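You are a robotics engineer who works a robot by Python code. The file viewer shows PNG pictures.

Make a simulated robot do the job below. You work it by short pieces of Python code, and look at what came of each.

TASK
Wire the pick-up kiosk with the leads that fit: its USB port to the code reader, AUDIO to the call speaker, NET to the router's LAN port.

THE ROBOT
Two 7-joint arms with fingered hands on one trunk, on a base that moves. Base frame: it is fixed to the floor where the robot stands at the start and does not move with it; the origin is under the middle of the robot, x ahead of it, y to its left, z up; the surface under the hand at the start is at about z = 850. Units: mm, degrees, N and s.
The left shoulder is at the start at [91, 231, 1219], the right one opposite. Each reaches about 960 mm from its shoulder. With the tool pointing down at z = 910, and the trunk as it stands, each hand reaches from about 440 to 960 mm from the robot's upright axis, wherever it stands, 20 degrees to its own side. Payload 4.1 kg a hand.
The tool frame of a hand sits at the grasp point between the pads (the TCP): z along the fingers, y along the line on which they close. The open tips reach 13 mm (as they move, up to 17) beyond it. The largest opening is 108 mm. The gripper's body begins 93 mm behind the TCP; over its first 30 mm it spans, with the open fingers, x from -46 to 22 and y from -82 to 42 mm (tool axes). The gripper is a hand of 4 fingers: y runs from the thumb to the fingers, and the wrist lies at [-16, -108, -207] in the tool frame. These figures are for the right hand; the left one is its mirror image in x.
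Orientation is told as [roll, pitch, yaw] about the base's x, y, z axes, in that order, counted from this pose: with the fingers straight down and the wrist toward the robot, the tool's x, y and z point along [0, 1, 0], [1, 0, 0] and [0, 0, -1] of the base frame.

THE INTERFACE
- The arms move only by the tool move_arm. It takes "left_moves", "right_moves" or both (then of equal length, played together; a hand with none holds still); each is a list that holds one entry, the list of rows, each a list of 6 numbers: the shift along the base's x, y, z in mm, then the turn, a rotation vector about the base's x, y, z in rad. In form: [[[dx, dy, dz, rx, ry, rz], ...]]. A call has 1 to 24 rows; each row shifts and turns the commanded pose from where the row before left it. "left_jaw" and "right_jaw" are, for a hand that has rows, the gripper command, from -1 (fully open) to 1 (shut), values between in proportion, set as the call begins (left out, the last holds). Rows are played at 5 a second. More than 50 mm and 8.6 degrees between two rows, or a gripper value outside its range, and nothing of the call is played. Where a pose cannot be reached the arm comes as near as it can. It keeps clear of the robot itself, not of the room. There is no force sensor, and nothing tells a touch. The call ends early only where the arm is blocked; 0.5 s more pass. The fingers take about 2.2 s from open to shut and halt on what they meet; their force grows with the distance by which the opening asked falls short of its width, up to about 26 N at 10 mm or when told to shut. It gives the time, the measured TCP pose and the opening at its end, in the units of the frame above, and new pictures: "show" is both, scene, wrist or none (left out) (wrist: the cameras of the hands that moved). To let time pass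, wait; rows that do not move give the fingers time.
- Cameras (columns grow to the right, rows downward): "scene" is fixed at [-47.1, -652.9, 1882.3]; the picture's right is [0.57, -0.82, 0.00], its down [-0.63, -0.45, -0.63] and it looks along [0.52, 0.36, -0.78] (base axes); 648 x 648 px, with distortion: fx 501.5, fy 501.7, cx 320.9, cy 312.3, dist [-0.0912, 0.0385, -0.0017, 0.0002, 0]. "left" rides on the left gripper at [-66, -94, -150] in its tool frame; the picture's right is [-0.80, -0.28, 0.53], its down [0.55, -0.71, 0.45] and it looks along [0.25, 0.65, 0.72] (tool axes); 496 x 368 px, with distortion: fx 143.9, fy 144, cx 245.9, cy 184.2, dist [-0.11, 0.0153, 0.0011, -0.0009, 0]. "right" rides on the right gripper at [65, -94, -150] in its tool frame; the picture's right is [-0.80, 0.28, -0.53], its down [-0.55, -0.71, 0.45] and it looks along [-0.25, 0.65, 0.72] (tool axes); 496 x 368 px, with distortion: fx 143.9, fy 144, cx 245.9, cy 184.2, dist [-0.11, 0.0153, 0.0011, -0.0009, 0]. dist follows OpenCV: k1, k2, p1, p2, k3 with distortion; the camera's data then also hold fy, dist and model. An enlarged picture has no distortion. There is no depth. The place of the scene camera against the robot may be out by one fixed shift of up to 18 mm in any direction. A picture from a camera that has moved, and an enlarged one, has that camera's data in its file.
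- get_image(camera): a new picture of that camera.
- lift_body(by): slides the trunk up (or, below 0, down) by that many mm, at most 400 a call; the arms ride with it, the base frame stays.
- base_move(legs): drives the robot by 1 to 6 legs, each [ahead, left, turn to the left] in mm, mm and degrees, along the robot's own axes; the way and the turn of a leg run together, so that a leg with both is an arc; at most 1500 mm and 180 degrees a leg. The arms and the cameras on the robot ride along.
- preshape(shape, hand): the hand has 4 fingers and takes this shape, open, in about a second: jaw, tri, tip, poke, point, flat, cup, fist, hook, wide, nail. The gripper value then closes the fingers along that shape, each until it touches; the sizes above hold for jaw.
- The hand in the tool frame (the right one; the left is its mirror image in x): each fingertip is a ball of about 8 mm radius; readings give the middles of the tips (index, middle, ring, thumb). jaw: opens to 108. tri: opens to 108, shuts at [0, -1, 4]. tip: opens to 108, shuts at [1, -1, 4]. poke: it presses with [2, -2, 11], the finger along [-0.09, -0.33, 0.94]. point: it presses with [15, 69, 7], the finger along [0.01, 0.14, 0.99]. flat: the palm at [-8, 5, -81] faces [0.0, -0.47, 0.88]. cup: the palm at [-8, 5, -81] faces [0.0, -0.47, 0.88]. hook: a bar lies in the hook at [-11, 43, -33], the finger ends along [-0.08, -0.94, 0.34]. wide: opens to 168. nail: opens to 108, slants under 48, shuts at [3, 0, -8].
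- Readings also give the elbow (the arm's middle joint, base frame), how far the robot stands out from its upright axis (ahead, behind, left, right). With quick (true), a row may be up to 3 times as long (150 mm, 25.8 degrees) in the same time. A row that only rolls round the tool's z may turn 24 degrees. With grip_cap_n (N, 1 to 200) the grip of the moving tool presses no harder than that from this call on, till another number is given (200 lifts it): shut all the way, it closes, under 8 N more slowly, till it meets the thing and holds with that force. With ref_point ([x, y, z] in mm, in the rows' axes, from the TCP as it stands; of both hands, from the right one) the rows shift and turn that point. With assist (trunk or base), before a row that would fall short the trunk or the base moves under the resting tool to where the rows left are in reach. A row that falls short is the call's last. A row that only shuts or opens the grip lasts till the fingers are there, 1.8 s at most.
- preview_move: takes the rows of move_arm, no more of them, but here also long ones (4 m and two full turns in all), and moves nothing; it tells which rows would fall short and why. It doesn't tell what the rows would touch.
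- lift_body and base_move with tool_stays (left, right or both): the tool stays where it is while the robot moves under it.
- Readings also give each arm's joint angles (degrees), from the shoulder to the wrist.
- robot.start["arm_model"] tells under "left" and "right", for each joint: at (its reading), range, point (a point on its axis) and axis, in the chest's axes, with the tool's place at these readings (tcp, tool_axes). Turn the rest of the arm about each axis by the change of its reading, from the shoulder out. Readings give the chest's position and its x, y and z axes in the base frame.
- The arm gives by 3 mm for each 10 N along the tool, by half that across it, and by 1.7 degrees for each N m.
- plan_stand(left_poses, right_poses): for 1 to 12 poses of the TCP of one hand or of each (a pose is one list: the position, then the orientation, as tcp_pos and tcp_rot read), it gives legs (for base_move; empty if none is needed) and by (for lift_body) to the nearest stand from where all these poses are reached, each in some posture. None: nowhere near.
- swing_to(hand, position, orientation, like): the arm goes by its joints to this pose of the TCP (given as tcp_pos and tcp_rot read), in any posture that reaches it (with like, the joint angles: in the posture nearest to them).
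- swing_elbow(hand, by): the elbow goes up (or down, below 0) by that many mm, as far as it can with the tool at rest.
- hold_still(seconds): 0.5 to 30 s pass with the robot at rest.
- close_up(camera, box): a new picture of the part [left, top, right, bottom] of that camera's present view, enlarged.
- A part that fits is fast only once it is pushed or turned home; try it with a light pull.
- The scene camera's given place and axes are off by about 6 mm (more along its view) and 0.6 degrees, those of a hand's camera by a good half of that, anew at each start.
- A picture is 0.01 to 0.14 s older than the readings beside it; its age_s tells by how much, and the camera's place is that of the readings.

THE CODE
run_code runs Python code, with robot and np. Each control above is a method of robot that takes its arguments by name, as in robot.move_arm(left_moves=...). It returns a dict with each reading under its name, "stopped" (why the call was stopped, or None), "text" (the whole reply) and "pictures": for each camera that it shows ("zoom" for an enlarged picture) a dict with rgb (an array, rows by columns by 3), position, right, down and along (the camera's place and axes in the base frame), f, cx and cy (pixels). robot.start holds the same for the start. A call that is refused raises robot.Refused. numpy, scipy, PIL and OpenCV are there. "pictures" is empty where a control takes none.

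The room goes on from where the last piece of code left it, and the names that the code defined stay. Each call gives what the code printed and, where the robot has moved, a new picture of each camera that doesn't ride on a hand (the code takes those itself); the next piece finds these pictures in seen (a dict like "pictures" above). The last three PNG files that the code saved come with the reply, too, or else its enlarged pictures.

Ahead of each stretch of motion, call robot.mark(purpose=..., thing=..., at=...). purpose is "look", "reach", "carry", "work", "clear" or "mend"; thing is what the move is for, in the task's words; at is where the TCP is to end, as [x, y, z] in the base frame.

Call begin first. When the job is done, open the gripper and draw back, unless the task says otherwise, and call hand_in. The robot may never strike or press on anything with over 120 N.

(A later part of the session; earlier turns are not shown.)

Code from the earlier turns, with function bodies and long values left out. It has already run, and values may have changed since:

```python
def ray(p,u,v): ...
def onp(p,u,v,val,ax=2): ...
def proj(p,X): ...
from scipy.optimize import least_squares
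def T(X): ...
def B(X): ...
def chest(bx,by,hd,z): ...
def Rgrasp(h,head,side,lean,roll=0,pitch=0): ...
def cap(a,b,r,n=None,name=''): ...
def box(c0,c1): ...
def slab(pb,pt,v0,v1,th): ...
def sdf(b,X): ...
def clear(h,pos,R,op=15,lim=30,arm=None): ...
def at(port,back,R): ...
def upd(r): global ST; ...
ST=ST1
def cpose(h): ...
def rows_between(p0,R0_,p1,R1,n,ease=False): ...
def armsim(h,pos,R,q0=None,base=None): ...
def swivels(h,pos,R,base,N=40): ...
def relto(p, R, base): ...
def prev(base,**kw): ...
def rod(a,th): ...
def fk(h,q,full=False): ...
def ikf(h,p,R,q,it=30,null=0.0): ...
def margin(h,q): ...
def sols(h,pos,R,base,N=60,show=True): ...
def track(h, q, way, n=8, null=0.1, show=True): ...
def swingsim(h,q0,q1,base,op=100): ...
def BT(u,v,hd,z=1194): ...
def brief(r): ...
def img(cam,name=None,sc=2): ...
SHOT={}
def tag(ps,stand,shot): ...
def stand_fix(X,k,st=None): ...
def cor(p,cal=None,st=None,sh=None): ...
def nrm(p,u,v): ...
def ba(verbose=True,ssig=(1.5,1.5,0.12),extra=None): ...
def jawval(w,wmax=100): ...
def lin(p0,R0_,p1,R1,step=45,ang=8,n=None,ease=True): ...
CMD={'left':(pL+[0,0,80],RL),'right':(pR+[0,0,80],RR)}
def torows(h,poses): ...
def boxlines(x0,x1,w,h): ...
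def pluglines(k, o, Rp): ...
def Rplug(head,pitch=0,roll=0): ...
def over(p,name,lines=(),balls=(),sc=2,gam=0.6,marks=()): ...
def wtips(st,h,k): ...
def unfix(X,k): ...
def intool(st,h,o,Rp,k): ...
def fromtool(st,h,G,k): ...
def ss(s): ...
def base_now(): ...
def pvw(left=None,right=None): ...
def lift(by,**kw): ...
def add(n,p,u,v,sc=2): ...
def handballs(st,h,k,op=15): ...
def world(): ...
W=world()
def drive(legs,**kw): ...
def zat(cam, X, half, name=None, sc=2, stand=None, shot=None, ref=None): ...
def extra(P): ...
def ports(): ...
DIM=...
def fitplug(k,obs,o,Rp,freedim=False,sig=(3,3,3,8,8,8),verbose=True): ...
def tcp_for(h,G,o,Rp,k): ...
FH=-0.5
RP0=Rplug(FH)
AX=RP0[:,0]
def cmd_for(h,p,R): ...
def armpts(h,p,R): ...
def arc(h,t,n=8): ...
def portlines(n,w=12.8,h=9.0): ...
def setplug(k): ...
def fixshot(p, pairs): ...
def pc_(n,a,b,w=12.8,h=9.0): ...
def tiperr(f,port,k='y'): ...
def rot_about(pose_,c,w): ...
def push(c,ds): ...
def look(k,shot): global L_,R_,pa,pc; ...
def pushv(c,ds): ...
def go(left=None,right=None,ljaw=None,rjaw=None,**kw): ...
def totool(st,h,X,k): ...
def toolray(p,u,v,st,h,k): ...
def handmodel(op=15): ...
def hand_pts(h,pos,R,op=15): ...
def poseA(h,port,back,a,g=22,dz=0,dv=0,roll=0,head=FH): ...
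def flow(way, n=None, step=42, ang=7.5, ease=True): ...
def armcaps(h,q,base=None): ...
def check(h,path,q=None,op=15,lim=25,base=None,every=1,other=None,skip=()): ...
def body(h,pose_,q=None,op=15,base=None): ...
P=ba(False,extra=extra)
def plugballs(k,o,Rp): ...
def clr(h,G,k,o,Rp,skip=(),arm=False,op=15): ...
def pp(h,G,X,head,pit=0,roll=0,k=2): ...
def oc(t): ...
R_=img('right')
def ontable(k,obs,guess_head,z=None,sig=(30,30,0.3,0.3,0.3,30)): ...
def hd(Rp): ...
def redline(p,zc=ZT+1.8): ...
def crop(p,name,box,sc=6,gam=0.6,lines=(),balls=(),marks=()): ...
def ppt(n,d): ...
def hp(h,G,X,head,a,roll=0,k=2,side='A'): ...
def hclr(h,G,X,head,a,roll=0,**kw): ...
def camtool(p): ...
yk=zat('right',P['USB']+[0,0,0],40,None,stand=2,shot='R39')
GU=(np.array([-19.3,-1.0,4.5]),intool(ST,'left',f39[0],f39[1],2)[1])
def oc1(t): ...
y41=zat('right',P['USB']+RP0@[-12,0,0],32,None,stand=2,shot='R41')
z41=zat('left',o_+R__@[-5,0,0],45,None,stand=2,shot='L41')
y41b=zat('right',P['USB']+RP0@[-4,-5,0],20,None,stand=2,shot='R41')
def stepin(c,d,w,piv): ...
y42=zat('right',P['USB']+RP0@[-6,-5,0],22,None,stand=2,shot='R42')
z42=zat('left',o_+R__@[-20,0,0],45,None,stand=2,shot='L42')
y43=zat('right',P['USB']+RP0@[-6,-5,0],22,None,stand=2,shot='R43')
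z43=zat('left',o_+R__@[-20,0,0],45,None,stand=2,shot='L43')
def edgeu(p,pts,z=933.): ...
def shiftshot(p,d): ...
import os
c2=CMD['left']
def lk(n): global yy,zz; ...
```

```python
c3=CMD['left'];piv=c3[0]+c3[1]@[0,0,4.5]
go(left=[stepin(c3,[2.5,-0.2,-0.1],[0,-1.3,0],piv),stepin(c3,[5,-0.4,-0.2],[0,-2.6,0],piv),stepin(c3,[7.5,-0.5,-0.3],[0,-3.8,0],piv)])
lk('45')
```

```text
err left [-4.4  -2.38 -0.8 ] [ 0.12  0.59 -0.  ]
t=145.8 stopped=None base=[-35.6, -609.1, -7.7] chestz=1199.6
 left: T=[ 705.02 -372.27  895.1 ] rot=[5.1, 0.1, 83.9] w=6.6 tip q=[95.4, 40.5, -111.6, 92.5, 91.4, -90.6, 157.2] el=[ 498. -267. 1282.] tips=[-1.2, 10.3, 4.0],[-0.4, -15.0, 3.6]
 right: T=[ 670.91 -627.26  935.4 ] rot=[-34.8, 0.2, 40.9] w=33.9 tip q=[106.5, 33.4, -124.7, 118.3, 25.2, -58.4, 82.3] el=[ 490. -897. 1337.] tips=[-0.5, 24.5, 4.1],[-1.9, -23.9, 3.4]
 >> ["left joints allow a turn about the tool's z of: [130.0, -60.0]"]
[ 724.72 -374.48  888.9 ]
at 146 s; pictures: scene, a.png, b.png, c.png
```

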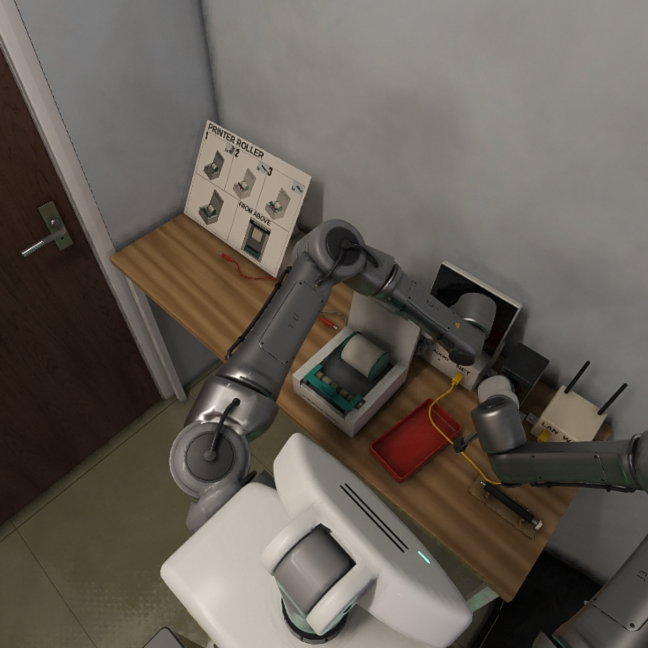

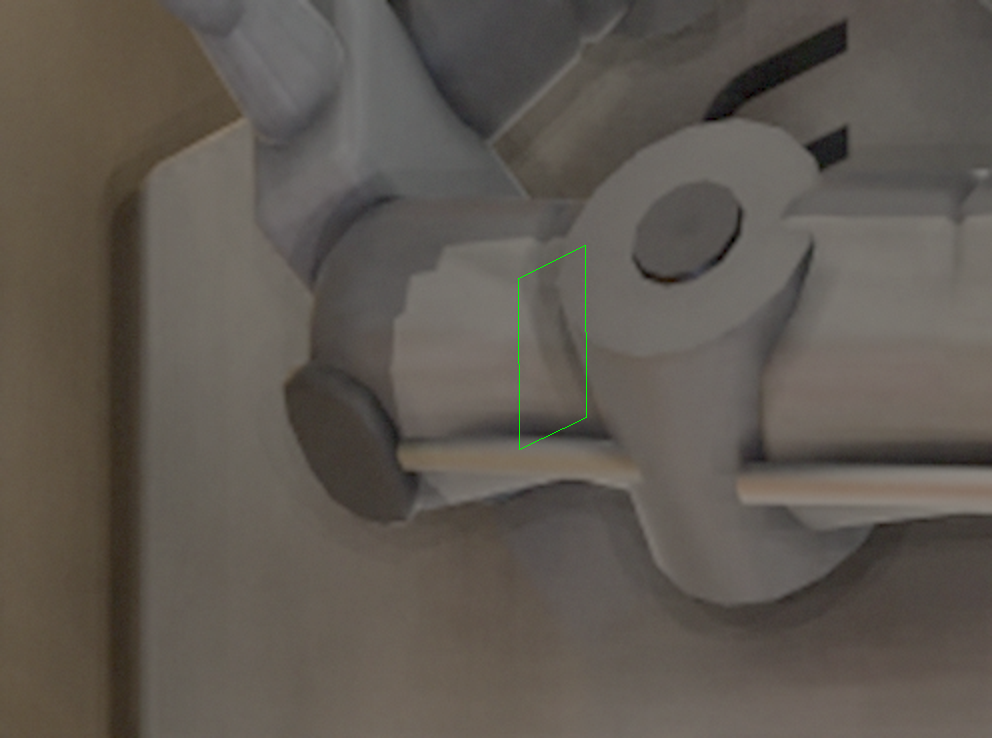

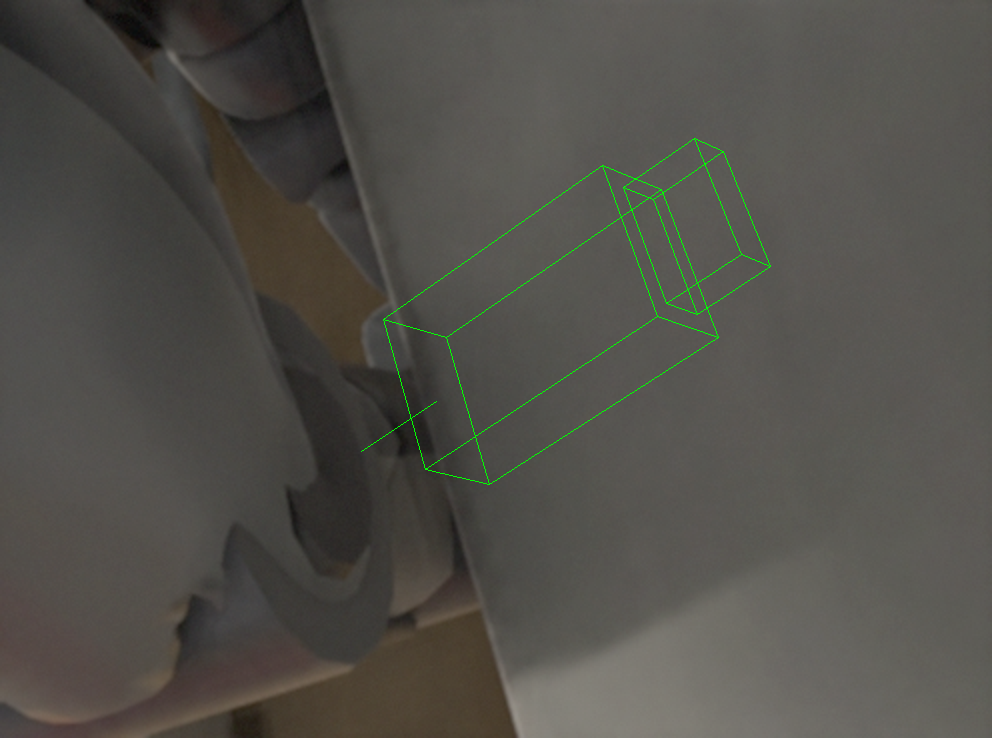

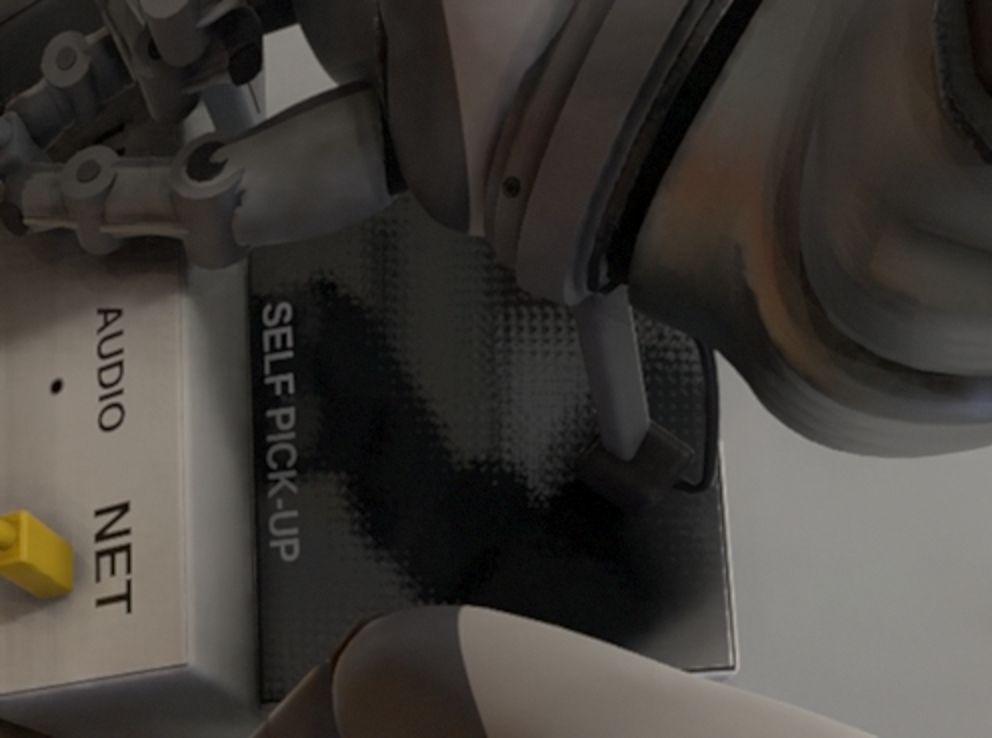

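```python
def onface(p,u,v,port='USB'):
    o,d=ray(cor(p),(u+.5)/2-.5,(v+.5)/2-.5);return o+d*((P[port]-o)@AX)/(d@AX)
UL=[onface(yk,u,v) for u,v in ((761,65),(762,92),(763,153),(764,179))]
y45,z45=yy,zz
fixshot(y45,[(UL[0],847,19),(UL[1],847,50),(UL[2],847,124),(UL[3],848,157)])
def depth(p,name,u,v,port='USB',k='g',hdg=0):
    Rp=Rplug(FH+hdg);q=cor(p)
    f=lambda x:proj(q,P[port]+RP0@[x[0],0,x[1]]+Rp@ppt(name,DIM[k]))[0]-[(u+.5)/2-.5,(v+.5)/2-.5]
    return least_squares(f,[0,0]).x.round(2)
print('45',depth(y45,'r-b',256,220),depth(y45,'r-b',256,220,hdg=-2))
print('42',depth(y42,'r-b',226,88),depth(y42,'f-b',447,402))
print('41',depth(y41b,'f-b',378,266),depth(y41,'r-b',212,100))
over(y45,'a.png',lines=pluglines('g',P['USB'],RP0),gam=0.5)
print(edgeu(z45,[(302,0),(390,305),(522,736)]))
cor(z45);e=edgeu(z45,[(390,305)])[0][0];shiftshot(z45,AX*(0.54-e))
over(z45,'b.png',lines=pluglines('g',P['USB'],RP0),gam=0.5)
```

```text
R45 shot [ 0.07 -0.15 -0.1   0.13  0.04 -0.  ] res [-0.2 -0.  -0.   0.1  0.1  0.   0.1 -0.1]
45 [-0.18 -2.  ] [ 0.84 -2.57]
42 [-7.28 -0.33] [-6.38 -0.95]
41 [-15.73   0.75] [-15.82   1.02]
[array([-1.07, 10.95]), array([ -1.18, -16.1 ]), array([ -0.8 , -46.07])]
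at 146 s; pictures: a.png, b.png
```

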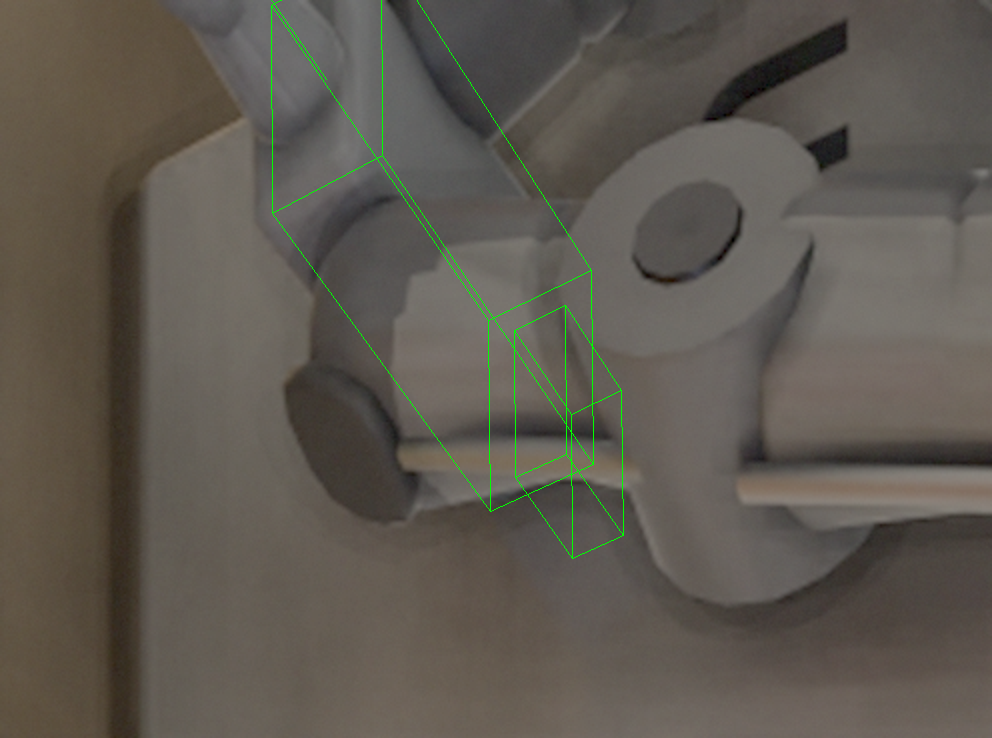

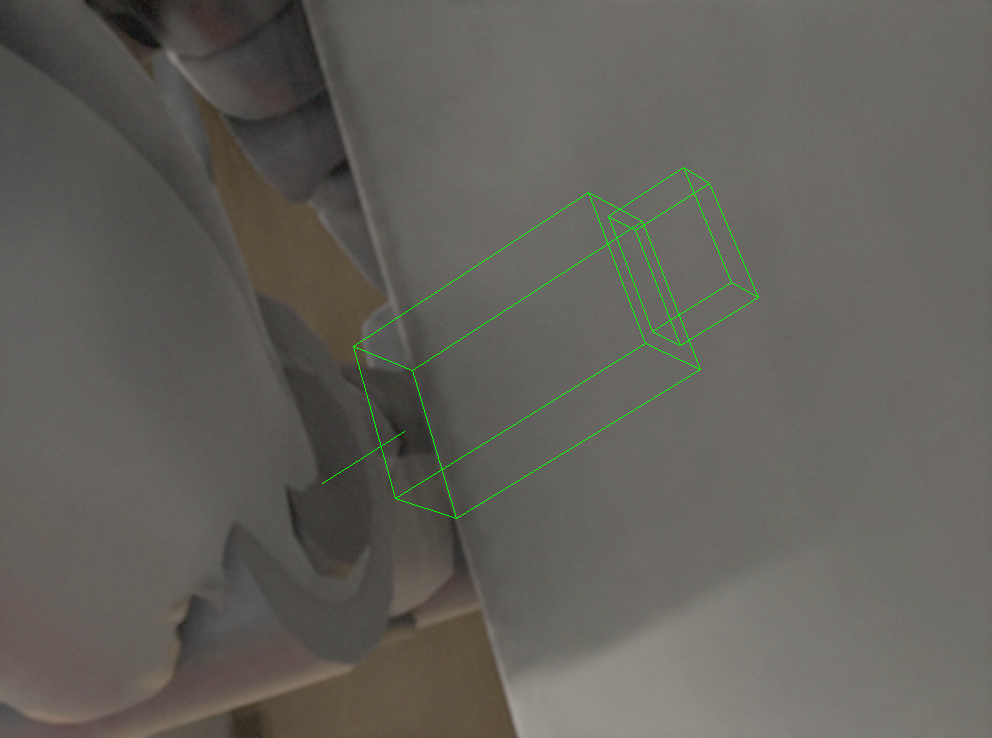

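```python
c4=CMD['left']
go(left=pushv(c4,[[1.5,0,0.6],[3,0,1.0]]))
lk('46')
```

```text
err left [-6.06 -1.78  0.8 ] [ 0.13  0.69 -0.  ]
t=146.7 stopped=None base=[-35.6, -609.2, -7.7] chestz=1199.0
 left: T=[ 706.36 -371.7   897.7 ] rot=[5.2, 0.1, 83.9] w=6.6 tip q=[95.4, 40.4, -111.5, 92.0, 91.6, -90.7, 156.6] el=[ 499. -269. 1280.] tips=[-1.2, 10.3, 4.0],[-0.4, -15.0, 3.6]
 right: T=[ 670.77 -626.17  936.3 ] rot=[-35.1, 0.2, 40.9] w=33.9 tip q=[106.5, 33.4, -124.7, 118.2, 25.2, -58.3, 82.3] el=[ 490. -897. 1337.] tips=[-0.5, 24.5, 4.1],[-1.9, -23.9, 3.4]
 >> ["left joints allow a turn about the tool's z of: [130.0, -60.0]"]
[ 726.05 -373.91  891.47]
at 147 s; pictures: scene, a.png, b.png, c.png
```

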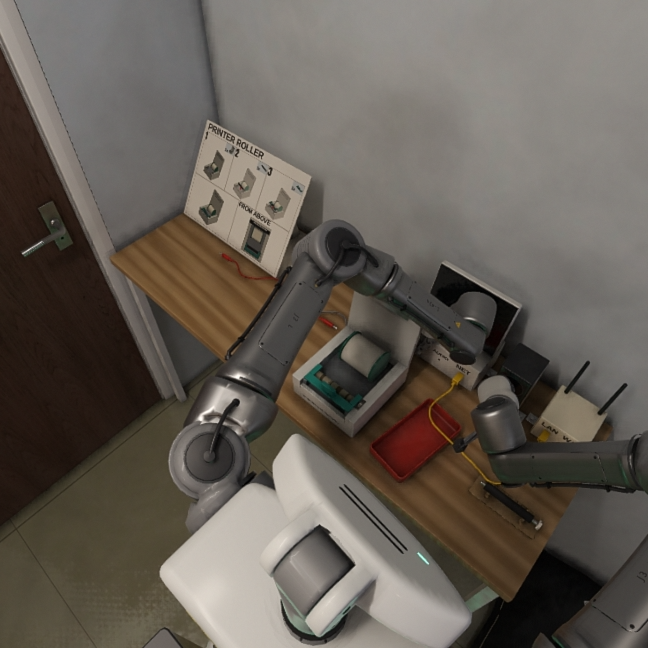

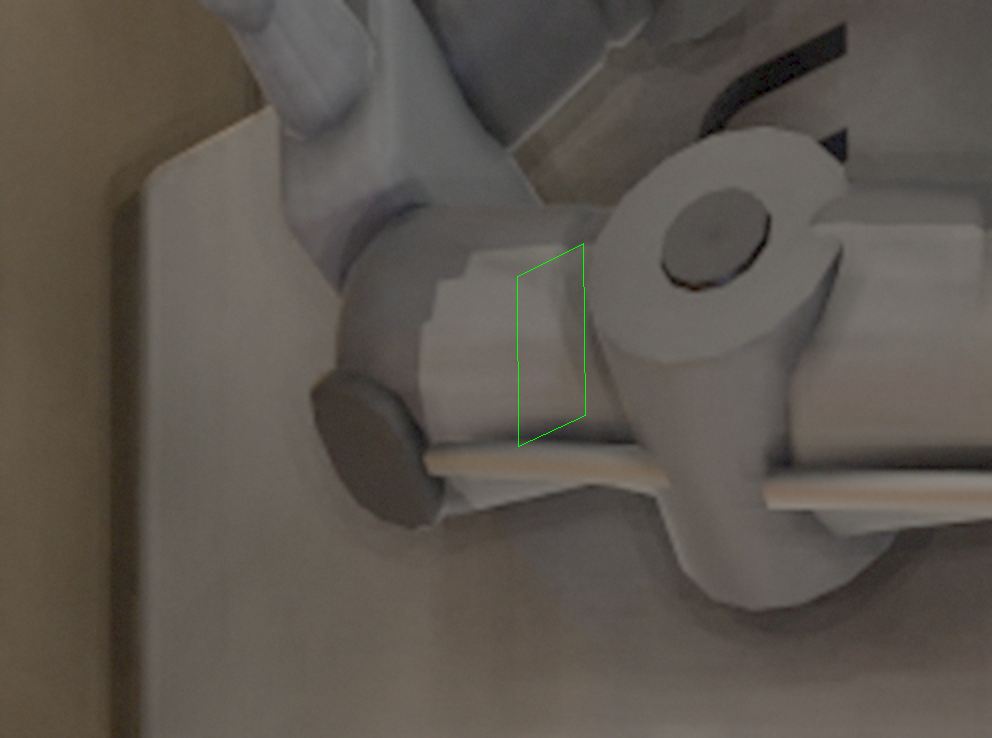

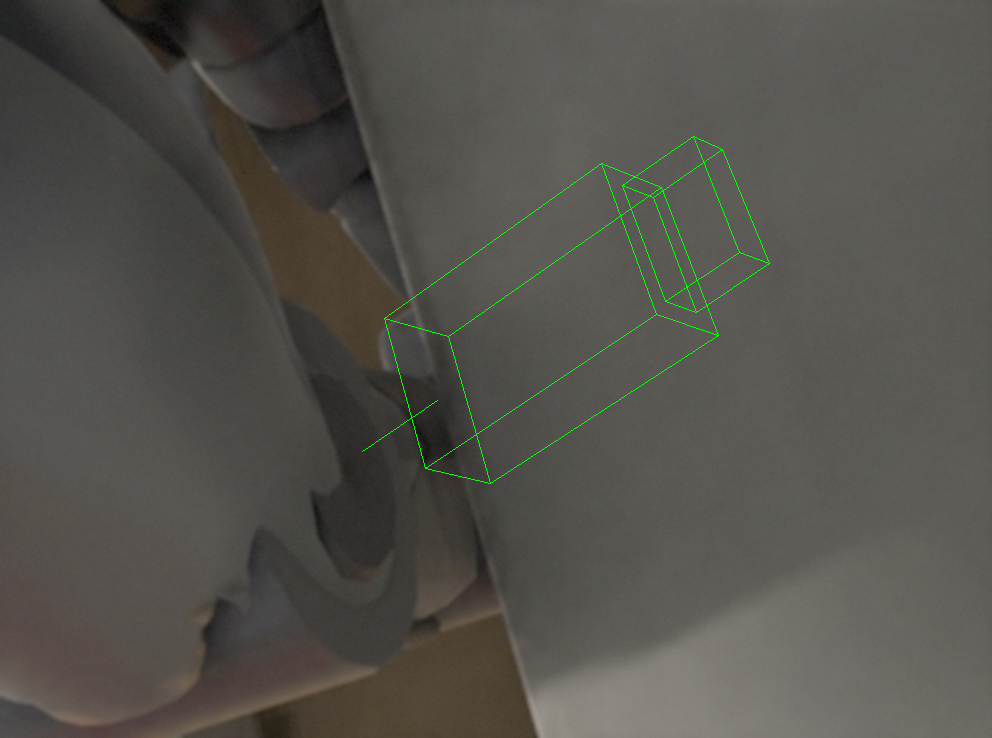

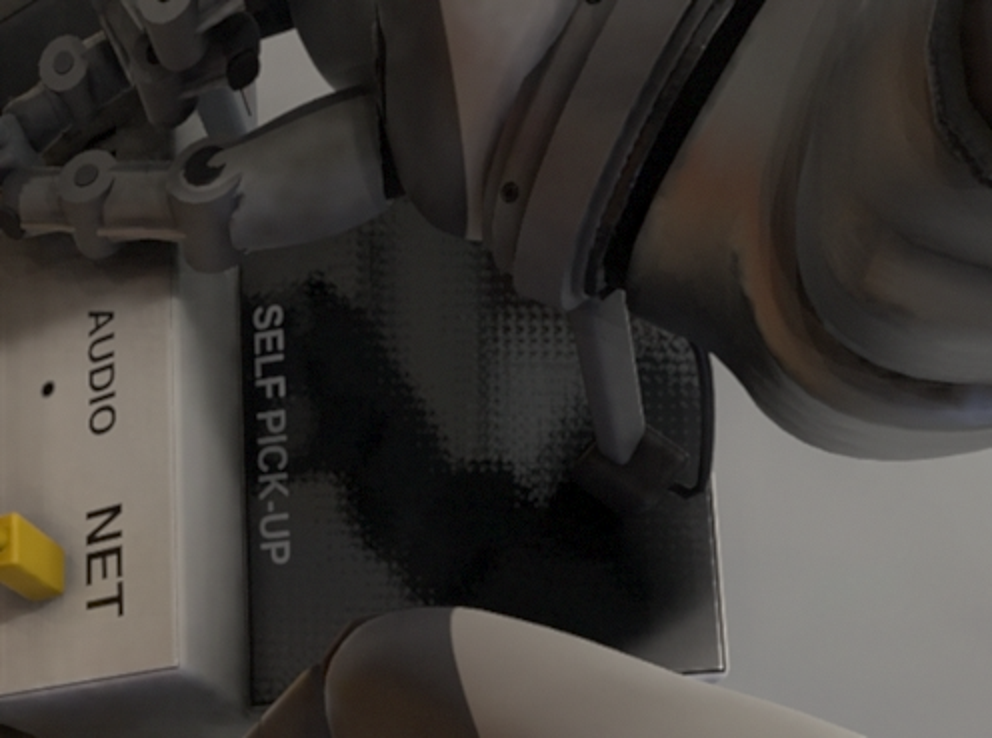

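```python
c5=CMD['left']
robot.mark(purpose='work',thing='light pull on the USB plug in the kiosk',at=[float(x) for x in c5[0]-AX*7])
go(left=pushv(c5,[[-3.5,0,-0.2],[-7,0,-0.4]]))
lk('47')
```

```text
err left [-0.74 -0.54  1.2 ] [ 0.09  0.29 -0.  ]
t=147.6 stopped=None base=[-35.3, -609.2, -7.8] chestz=1199.6
 left: T=[ 704.68 -370.4   897.7 ] rot=[4.8, 0.1, 83.9] w=6.6 tip q=[95.6, 41.1, -111.5, 93.5, 91.3, -90.6, 157.8] el=[ 497. -268. 1284.] tips=[-1.2, 10.3, 4.0],[-0.4, -15.0, 3.6]
 right: T=[ 672.12 -626.5   935.6 ] rot=[-34.9, 0.2, 41.0] w=33.9 tip q=[106.6, 33.4, -124.7, 118.4, 25.2, -58.5, 82.4] el=[ 490. -897. 1337.] tips=[-0.5, 24.5, 4.1],[-1.9, -23.9, 3.4]
 >> ["left joints allow a turn about the tool's z of: [130.0, -60.0]"]
[ 724.42 -372.6   891.6 ]
at 148 s; pictures: scene, a.png, b.png, c.png
```

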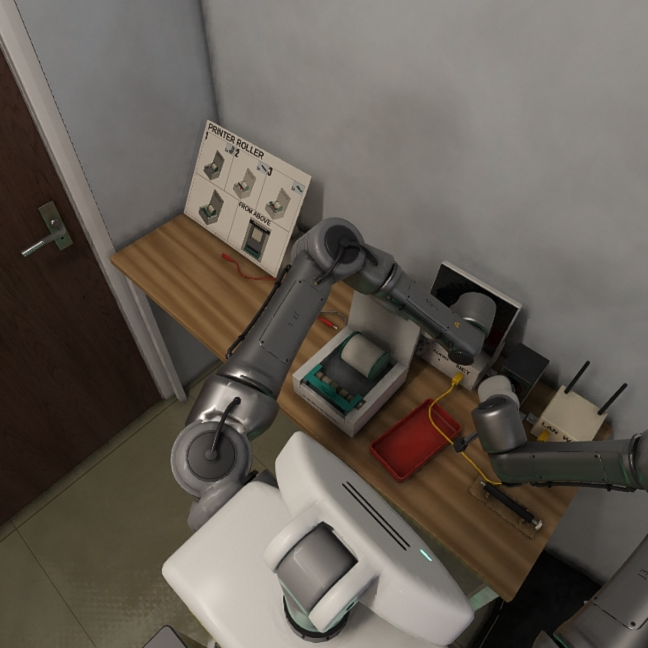

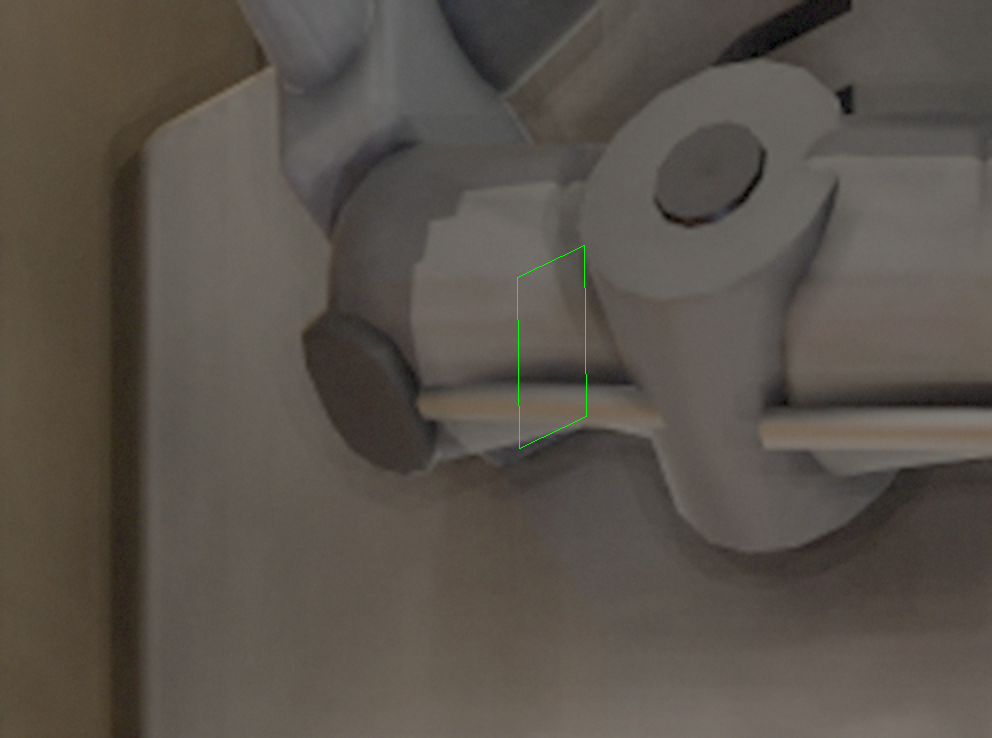

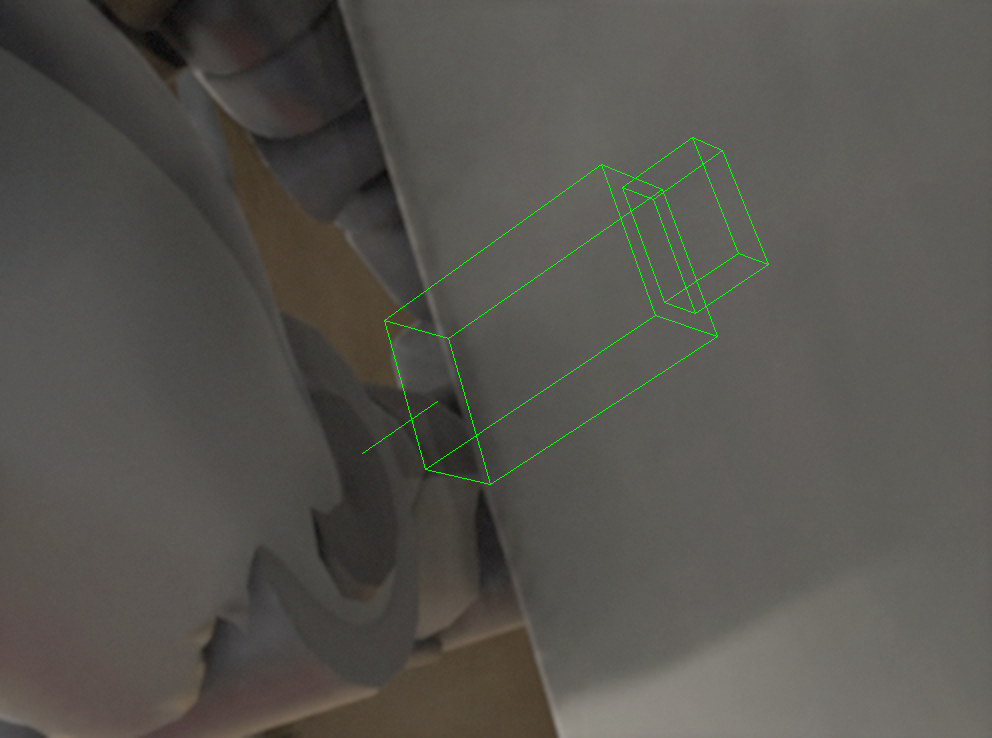

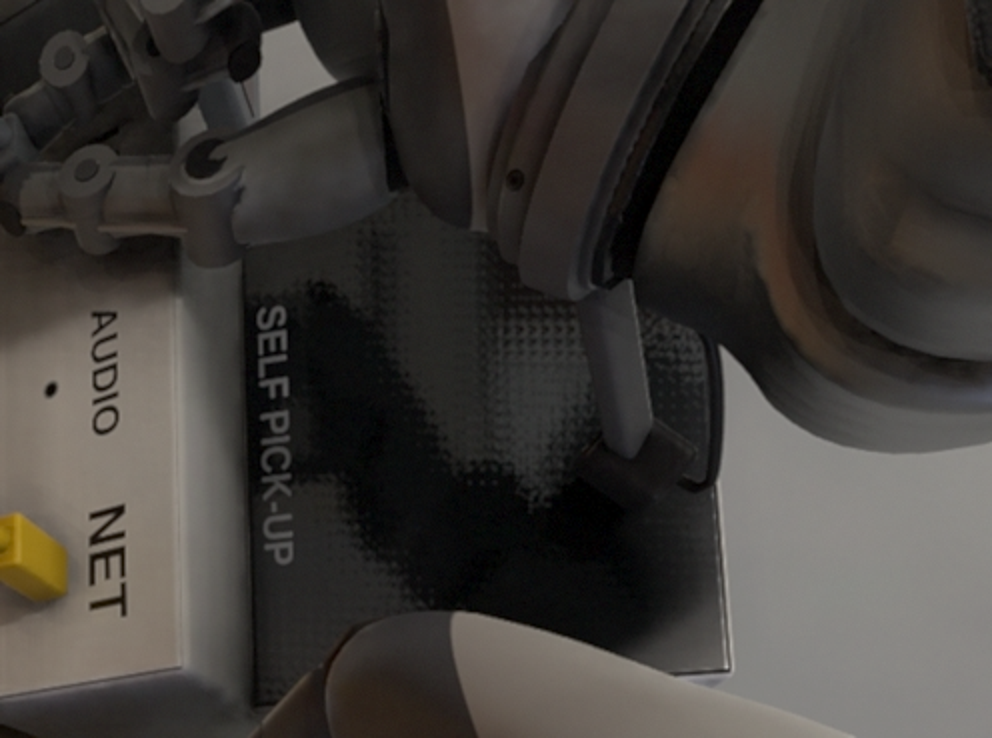

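```python
y47=yy
fixshot(y47,[(UL[1],851,8),(UL[2],852,85),(UL[3],852,113)])
print(depth(y47,'f-b',505,466),depth(y47,'r-b',281,172))
crop(y47,'a.png',(400,380,640,560),sc=8,gam=0.45,lines=pluglines('g',P['USB'],RP0));os.remove('_t.png')
crop(y47,'b.png',(400,380,640,560),sc=8,gam=0.45);os.remove('_t.png')
s=zat('scene',B([600,-80,856]),220,'c.png')
```

```text
R47 shot [-0.02  0.15  0.14 -0.18 -0.01 -0.03] res [-0.1  0.1 -0.  -0.2  0.1  0.1]
[0.71 0.37] [-0.04 -0.26]
at 148 s; pictures: a.png, b.png, c.png
```

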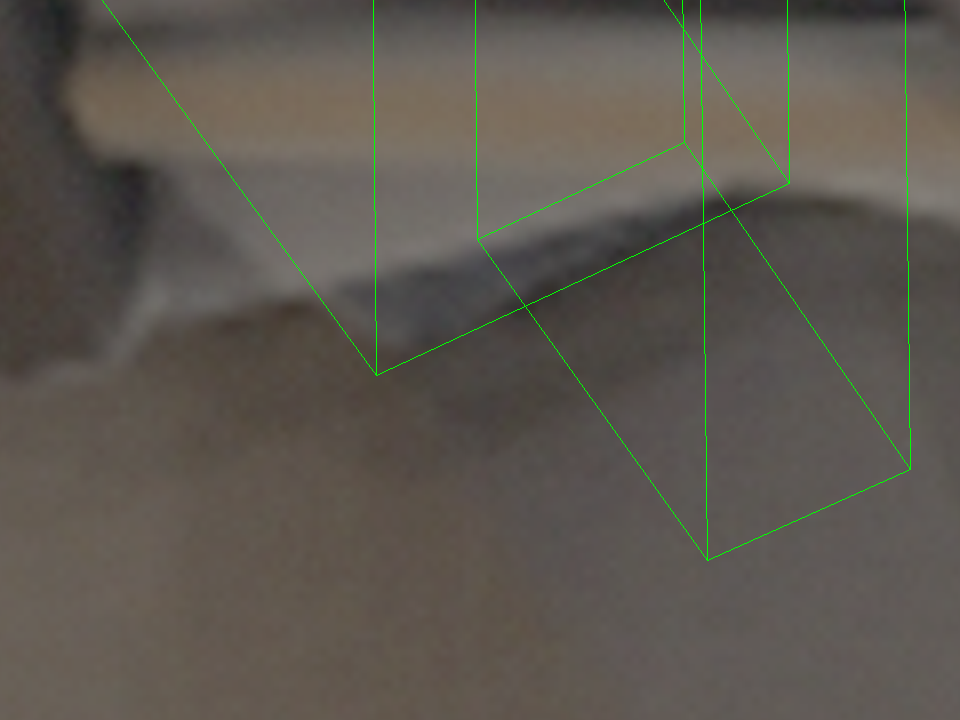

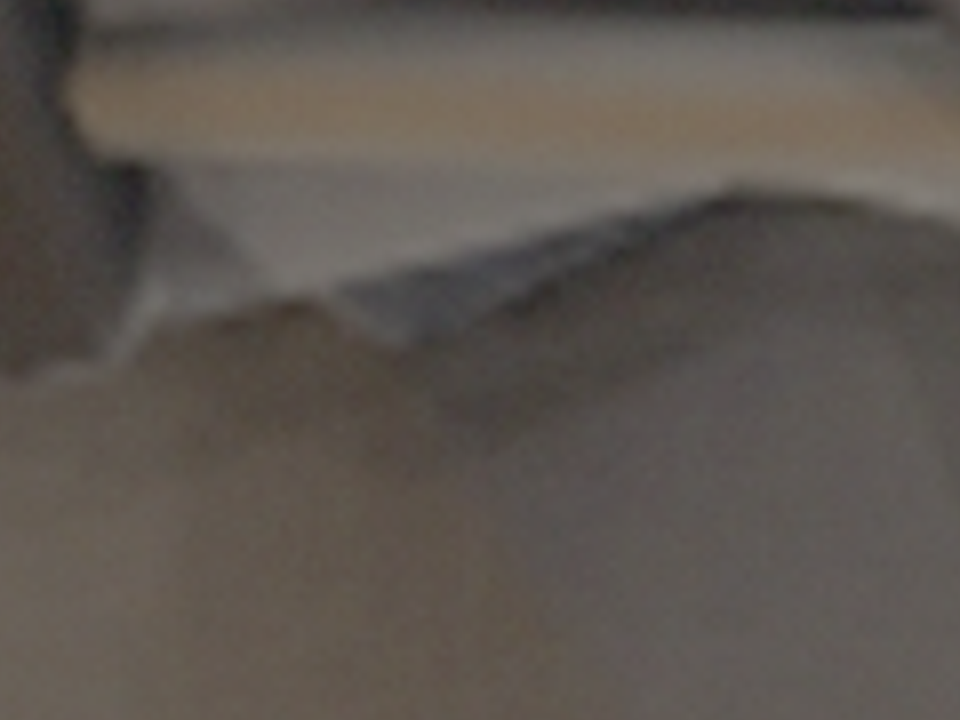

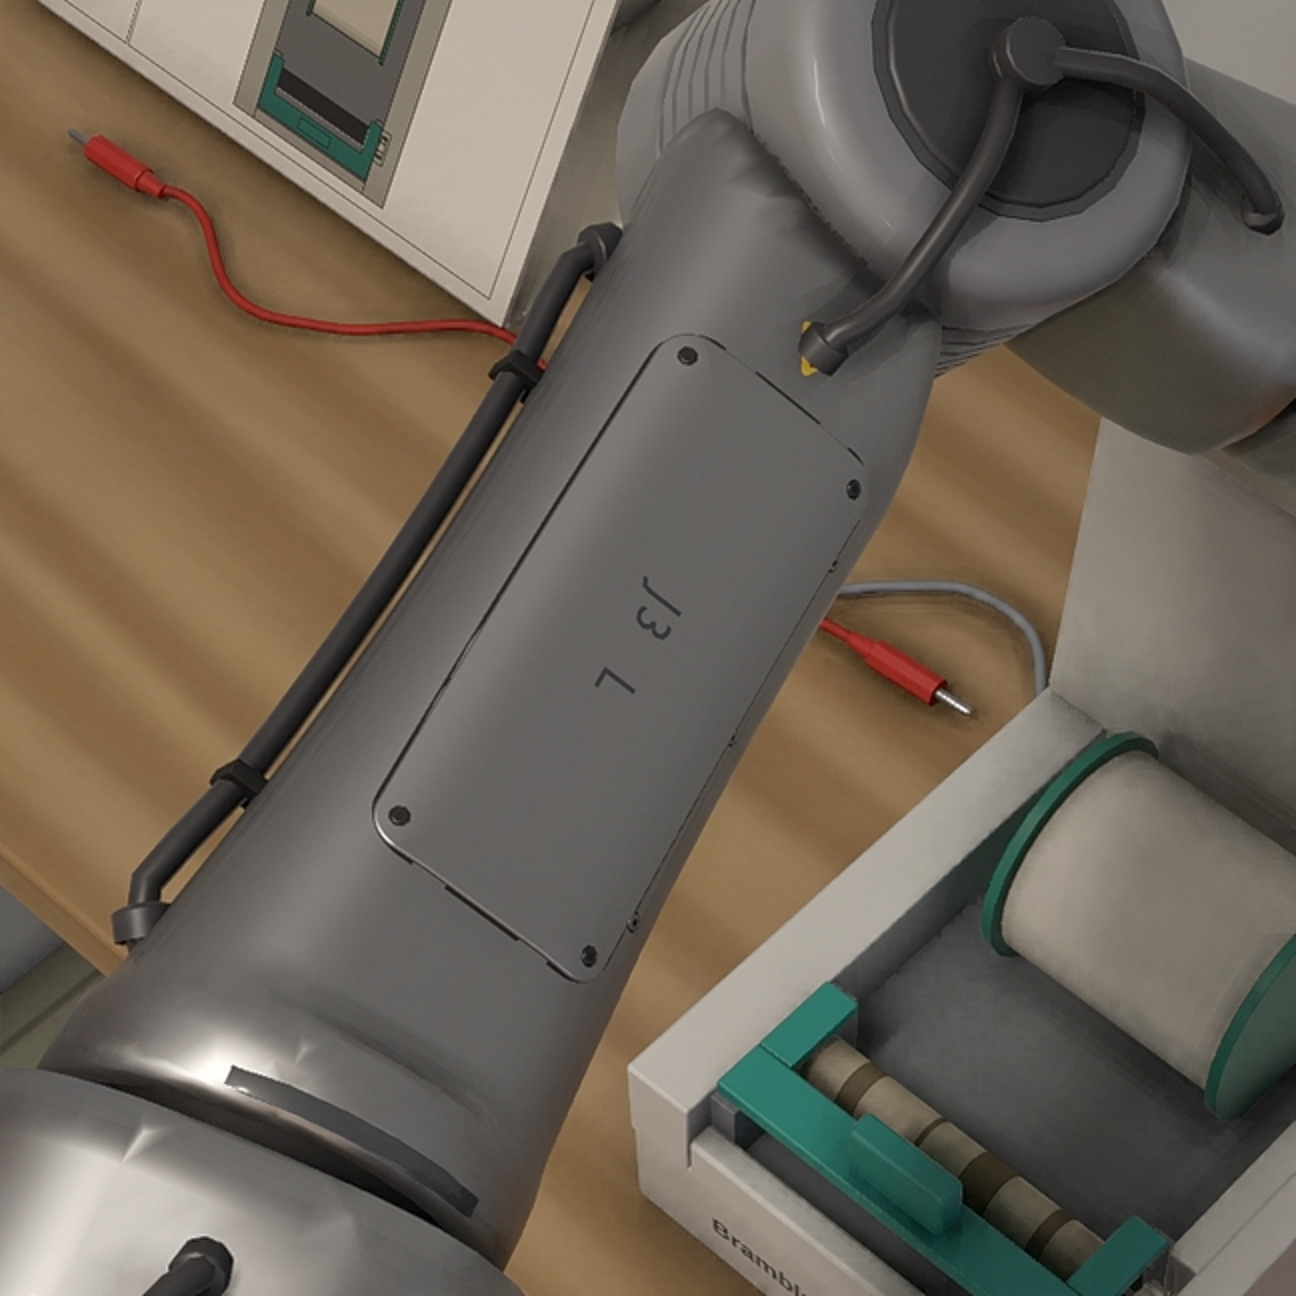

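```python
def HP(h,X,head,a,roll=0,side='A'): return (B(np.array(X,float)),Rgrasp(h,head,side,-a,roll))
W['usbplug']=(np.array([710.,-376.6,889.8]),np.eye(3),np.array([14.,7.7,4.5]))
offL=B([-2.0,-1.0,0.5])
def ocl(t): return (t[0]-offL,t[1])
c6=CMD['left'];print(T(c6[0]))
wl=[c6,ocl(HP('left',(704,-373,920),1,8)),ocl(HP('left',(703,-385,955),0,12)),ocl(HP('left',(708,-420,997),-5,12)),ocl(HP('left',(680,-490,1020),-35,8)),HP('left',(550,-475,1035),-80,0)]
wr=[CMD['right'],HP('right',(650,-660,985),130,28),HP('right',(570,-720,1030),118,18),HP('right',(500,-740,1040),110,10)]
pl=flow(wl,n=20);pr=flow(wr,n=14)
pvw(left=pl,right=pr)
q=np.array(ST['left_joint angles']);qr=np.array(ST['right_joint angles'])
for i in range(0,20,1):
    ob=body('right',pr[min(i,13)],q=qr)
    q=check('left',[pl[i]],q=q,op=26,lim=16,other=ob,skip=('usbplug',))
check('right',pr,every=3,op=34)
```

```text
[ 705.42 -369.86  896.5 ]
left_moves max step 28.4 5.8
right_moves max step 22.5 3.0
left hand would fall short: row 20 (row 20: joint 3, 4 at its end (1 is at the shoulder); short by 8.0 mm and 2.0 degrees; another posture of the arm reaches the last pose; with assist the robot looks for a place from which the rows are in reach)
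0 [ 706. -371.  914.] q [  99.   39. -115.   90.   97.  -89.  153.] e 0.0 ['lid:hyp=10', 'kiosk:idxP=4', 'screen:cam=3', 'other fore/palm=53']
0 [ 706. -376.  935.] q [ 102.   38. -117.   89.  101.  -90.  149.] e 0.0 ['lid:hyp=12', 'kiosk:idx=9', 'screen:cam=2', 'other fore/palm=60']
0 [ 705. -385.  956.] q [ 105.   37. -118.   87.  105.  -91.  146.] e 0.0 ['lid:hyp=16', 'screen:cam=5', 'other fore/palm=65']
0 [ 707. -401.  979.] q [ 108.   36. -118.   87.  107.  -92.  144.] e 0.0 ['other fore/palm=69']
0 [ 710. -419.  996.] q [ 110.   34. -118.   86.  108.  -92.  142.] e 0.0 ['other fore/palm=70']
0 [ 710. -434. 1003.] q [ 111.   34. -117.   89.  105.  -91.  140.] e 0.0 ['other fore/palm=68']
0 [ 708. -451. 1008.] q [ 112.   34. -116.   92.  102.  -90.  139.] e 0.0 ['other fore/palm=65']
0 [ 702. -467. 1012.] q [ 112.   34. -115.   95.   99.  -89.  139.] e 0.0 ['other fore/palm=62']
0 [ 695. -480. 1016.] q [ 113.   35. -114.   99.   96.  -88.  138.] e 0.0 ['other fore/palm=62']
0 [ 686. -488. 1018.] q [ 113.   37. -112.  104.   92.  -88.  138.] e 0.0 ['other fore/palm=68']
0 [ 676. -490. 1021.] q [ 112.   39. -111.  109.   87.  -87.  137.] e 0.0 []
0 [ 665. -491. 1024.] q [ 112.   42. -109.  114.   83.  -86.  135.] e 0.0 []
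0 [ 652. -492. 1026.] q [ 111.   45. -108.  119.   79.  -86.  134.] e 0.0 []
0 [ 638. -492. 1028.] q [ 110.   48. -106.  124.   74.  -86.  133.] e 0.0 []
0 [ 623. -491. 1030.] q [ 108.   51. -105.  129.   70.  -85.  131.] e 0.0 []
0 [ 607. -490. 1032.] q [ 107.   53. -104.  133.   67.  -85.  129.] e 0.0 []
0 [ 592. -487. 1033.] q [ 106.   56. -103.  137.   63.  -84.  127.] e 0.0 []
0 [ 577. -484. 1034.] q [ 105.   59. -103.  141.   60.  -83.  126.] e 0.0 []
0 [ 563. -479. 1035.] q [ 108.   61. -107.  144.   57.  -79.  126.] e 4.1 []
0 [ 550. -475. 1035.] q [ 120.   60. -123.  144.   52.  -68.  130.] e 28.8 []
0 [ 669. -632.  946.] q [  99.   38. -115.  119.   28.  -64.   73.] e 0.0 ['spk:ring=21']
3 [ 651. -659.  983.] q [  94.   45. -102.  126.   36.  -71.   68.] e 0.0 []
6 [ 612. -695. 1014.] q [ 93.  53. -96. 135.  41. -76.  72.] e 0.0 []
9 [ 560. -724. 1032.] q [ 98.  60. -99. 144.  45. -76.  83.] e 6.4 []
12 [ 512. -738. 1039.] q [ 135.   55. -143.  144.   33.  -50.  116.] e 71.8 []
13 [ 500. -740. 1040.] q [ 137.   55. -145.  144.   31.  -49.  119.] e 93.1 []
at 148 s; pictures: scene
```

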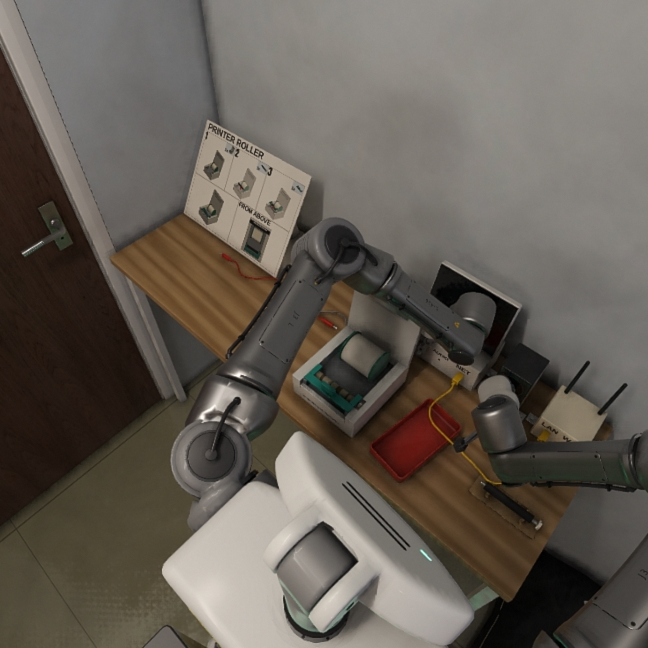

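```python
wl=[c6,ocl(HP('left',(703,-373,920),1,7.5)),ocl(HP('left',(701,-383,955),0,11)),ocl(HP('left',(706,-392,985),-3,12)),ocl(HP('left',(706,-400,1003),-10,10))]
wr=[CMD['right'],HP('right',(655,-660,980),128,26),HP('right',(640,-700,1003),115,14)]
pl=flow(wl,n=9);pr=flow(wr,n=9)
pvw(left=pl,right=pr)
ql=check('left',pl,op=26,lim=16,skip=('usbplug',));qr=check('right',pr,every=4,op=34)
for bv in (-40,-110):
  for cz in (1198,1335):
    b0=base_now();b1=BT(45,-609,-0.5,cz+0);b2=BT(45,bv,-0.5,cz)
    sh=B([0,bv+609,cz-1198])
    print('stand',bv,cz)
    w=[(pr[-1][0]+sh,pr[-1][1],b2),(*HP('right',(640,-75,865),110,10),b2),(*HP('right',(660,-100,900),60,10),b2),(*HP('right',(700,-200,960),10,12),b2),(*HP('right',(690,-258,898),0,10),b2),(*HP('right',(708,-258,898),0,5),b2)]
    track('right',qr,w,n=8)
```

```text
left_moves max step 18.8 2.8
right_moves max step 16.4 4.1
every row is in reach
0 [ 705. -371.  907.] q [  98.   40. -115.   92.   95.  -89.  155.] e 0.0 ['lid:hyp=8', 'kiosk:idxP=4', 'screen:cam=6']
1 [ 705. -372.  921.] q [ 101.   39. -117.   90.   99.  -89.  153.] e 0.0 ['lid:hyp=9', 'kiosk:idxP=6', 'screen:cam=4']
2 [ 704. -376.  936.] q [ 103.   38. -118.   90.  101.  -89.  150.] e 0.0 ['lid:hyp=9', 'kiosk:idx=11', 'screen:cam=6']
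3 [ 703. -381.  952.] q [ 105.   38. -118.   89.  104.  -90.  148.] e 0.0 ['lid:hyp=11', 'screen:cam=8']
4 [ 705. -386.  970.] q [ 107.   37. -118.   88.  105.  -91.  145.] e 0.0 ['lid:hyp=14']
5 [ 708. -391.  985.] q [ 108.   37. -118.   88.  106.  -92.  143.] e 0.0 []
6 [ 708. -395.  994.] q [ 109.   38. -118.   90.  104.  -92.  142.] e 0.0 []
7 [ 708. -397. 1000.] q [ 110.   39. -117.   92.  102.  -91.  142.] e 0.0 []
8 [ 708. -399. 1002.] q [ 110.   39. -117.   93.  101.  -91.  142.] e 0.0 []
0 [ 668. -632.  945.] q [  99.   38. -114.  119.   28.  -64.   74.] e 0.0 ['spk:ring=22']
4 [ 651. -670.  988.] q [ 92.  48. -99. 126.  39. -71.  70.] e 0.0 []
8 [ 640. -700. 1003.] q [ 89.  54. -92. 129.  46. -72.  75.] e 0.0 []
stand -40 1198
   right [ 73.  40. -93. 118.  30. -75.  84.] err 0.0 margin 16 [ 482. -422. 1146.]
   right [  94.   31. -105.  110.   63.  -89.  129.] err 0.0 margin 26 [ 513. -330. 1258.]
   right [ 107.   30. -116.   88.  104.  -90.  144.] err 0.0 margin 25 [ 500. -300. 1339.]
   right [ 101.   34. -119.   90.  102.  -86.  152.] err 0.0 margin 20 [ 504. -339. 1305.]
   right [ 100.   35. -118.   90.   97.  -85.  156.] err 0.0 margin 16 [ 504. -344. 1301.]
stand -40 1335
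   right [ 58.  33. -94. 102.  16. -67.  82.] err 0.0 margin 16 [ 450. -406. 1174.]
   right [  72.   25. -100.   97.   45.  -92.  125.] err 0.0 margin 23 [ 498. -333. 1242.]
   right [  89.   26. -111.   81.   89.  -91.  147.] err 0.0 margin 23 [ 518. -308. 1350.]
   right [  78.   30. -105.   78.   82.  -92.  153.] err 0.0 margin 19 [ 504. -356. 1287.]
   right [ 71.  31. -94.  78.  69. -98. 154.] err 0.0 margin 17 [ 492. -372. 1250.]
stand -110 1198
   right [ 77.  30. -94. 111.  34. -77.  87.] err 0.0 margin 16 [ 504. -425. 1149.]
   right [  97.   21. -105.  101.   69.  -88.  130.] err 0.0 margin 27 [ 517. -329. 1261.]
   right [ 110.   20. -117.   81.  111.  -90.  144.] err 0.0 margin 25 [ 500. -302. 1336.]
   right [ 105.   24. -122.   84.  110.  -84.  153.] err 0.0 margin 19 [ 509. -336. 1312.]
   right [ 106.   23. -124.   84.  108.  -81.  156.] err 0.0 margin 16 [ 508. -332. 1315.]
stand -110 1335
   right [ 61.  23. -96.  96.  19. -70.  84.] err 0.0 margin 17 [ 468. -412. 1171.]
   right [  76.   15. -102.   88.   50.  -91.  126.] err 0.0 margin 24 [ 504. -333. 1246.]
   right [  92.   16. -113.   73.   96.  -90.  147.] err 0.0 margin 24 [ 518. -307. 1351.]
   right [  86.   19. -116.   72.   95.  -86.  155.] err 0.0 margin 17 [ 517. -342. 1314.]
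   right [ 75.  22. -98.  72.  75. -97. 157.] err 0.0 margin 15 [ 505. -381. 1256.]
at 148 s; pictures: scene
```

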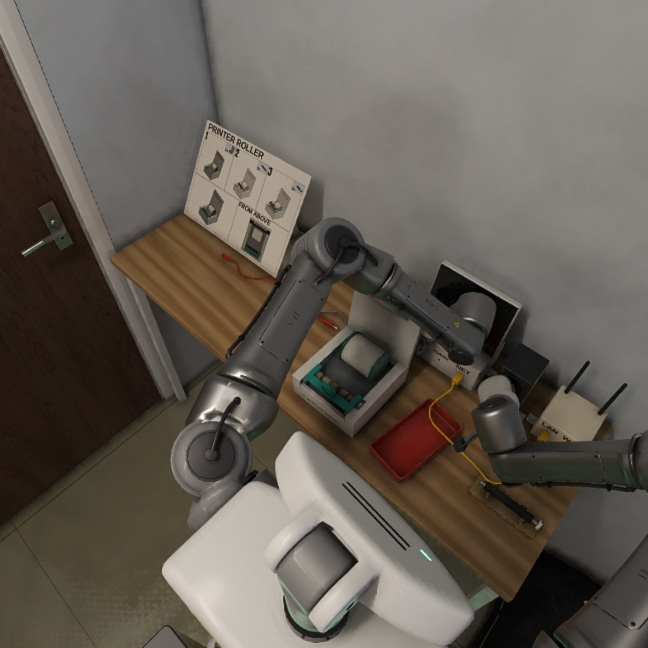

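```python
robot.mark(purpose='clear',thing='USB plug in the kiosk',at=[float(x) for x in pl[-1][0]])
go(left=[c6]+pl[:4],ljaw=jawval(26,108))
look(2,'48')
SHOT['R48']=SHOT['R43'].copy()
y48=zat('right',P['USB']+RP0@[-12,-3,0],26,None,stand=2,shot='R48')
over(y48,'a.png',sc=2,gam=0.5)
over(R_,'b.png',sc=2)
```

```text
err left [-0.42 -2.34  0.31] [ 0.03  0.22 -0.06]
t=150.1 stopped=None base=[-35.5, -609.2, -7.7] chestz=1199.8
 left: T=[ 702.53 -383.68  952.6 ] rot=[11.0, 0.0, 82.8] w=26.3 tip q=[99.9, 40.5, -109.0, 90.0, 98.7, -97.1, 149.5] el=[ 494. -277. 1310.] tips=[0.7, 20.4, 3.9],[1.1, -21.8, 2.5]
 right: T=[ 671.8  -626.34  935.7 ] rot=[-34.9, 0.2, 41.0] w=33.9 tip q=[106.6, 33.4, -124.7, 118.4, 25.2, -58.5, 82.4] el=[ 490. -897. 1337.] tips=[-0.5, 24.5, 4.1],[-1.9, -23.9, 3.4]
 >> ["left joints allow a turn about the tool's z of: [240.0, -60.0]"]
at 150 s; pictures: scene, a.png, b.png
```

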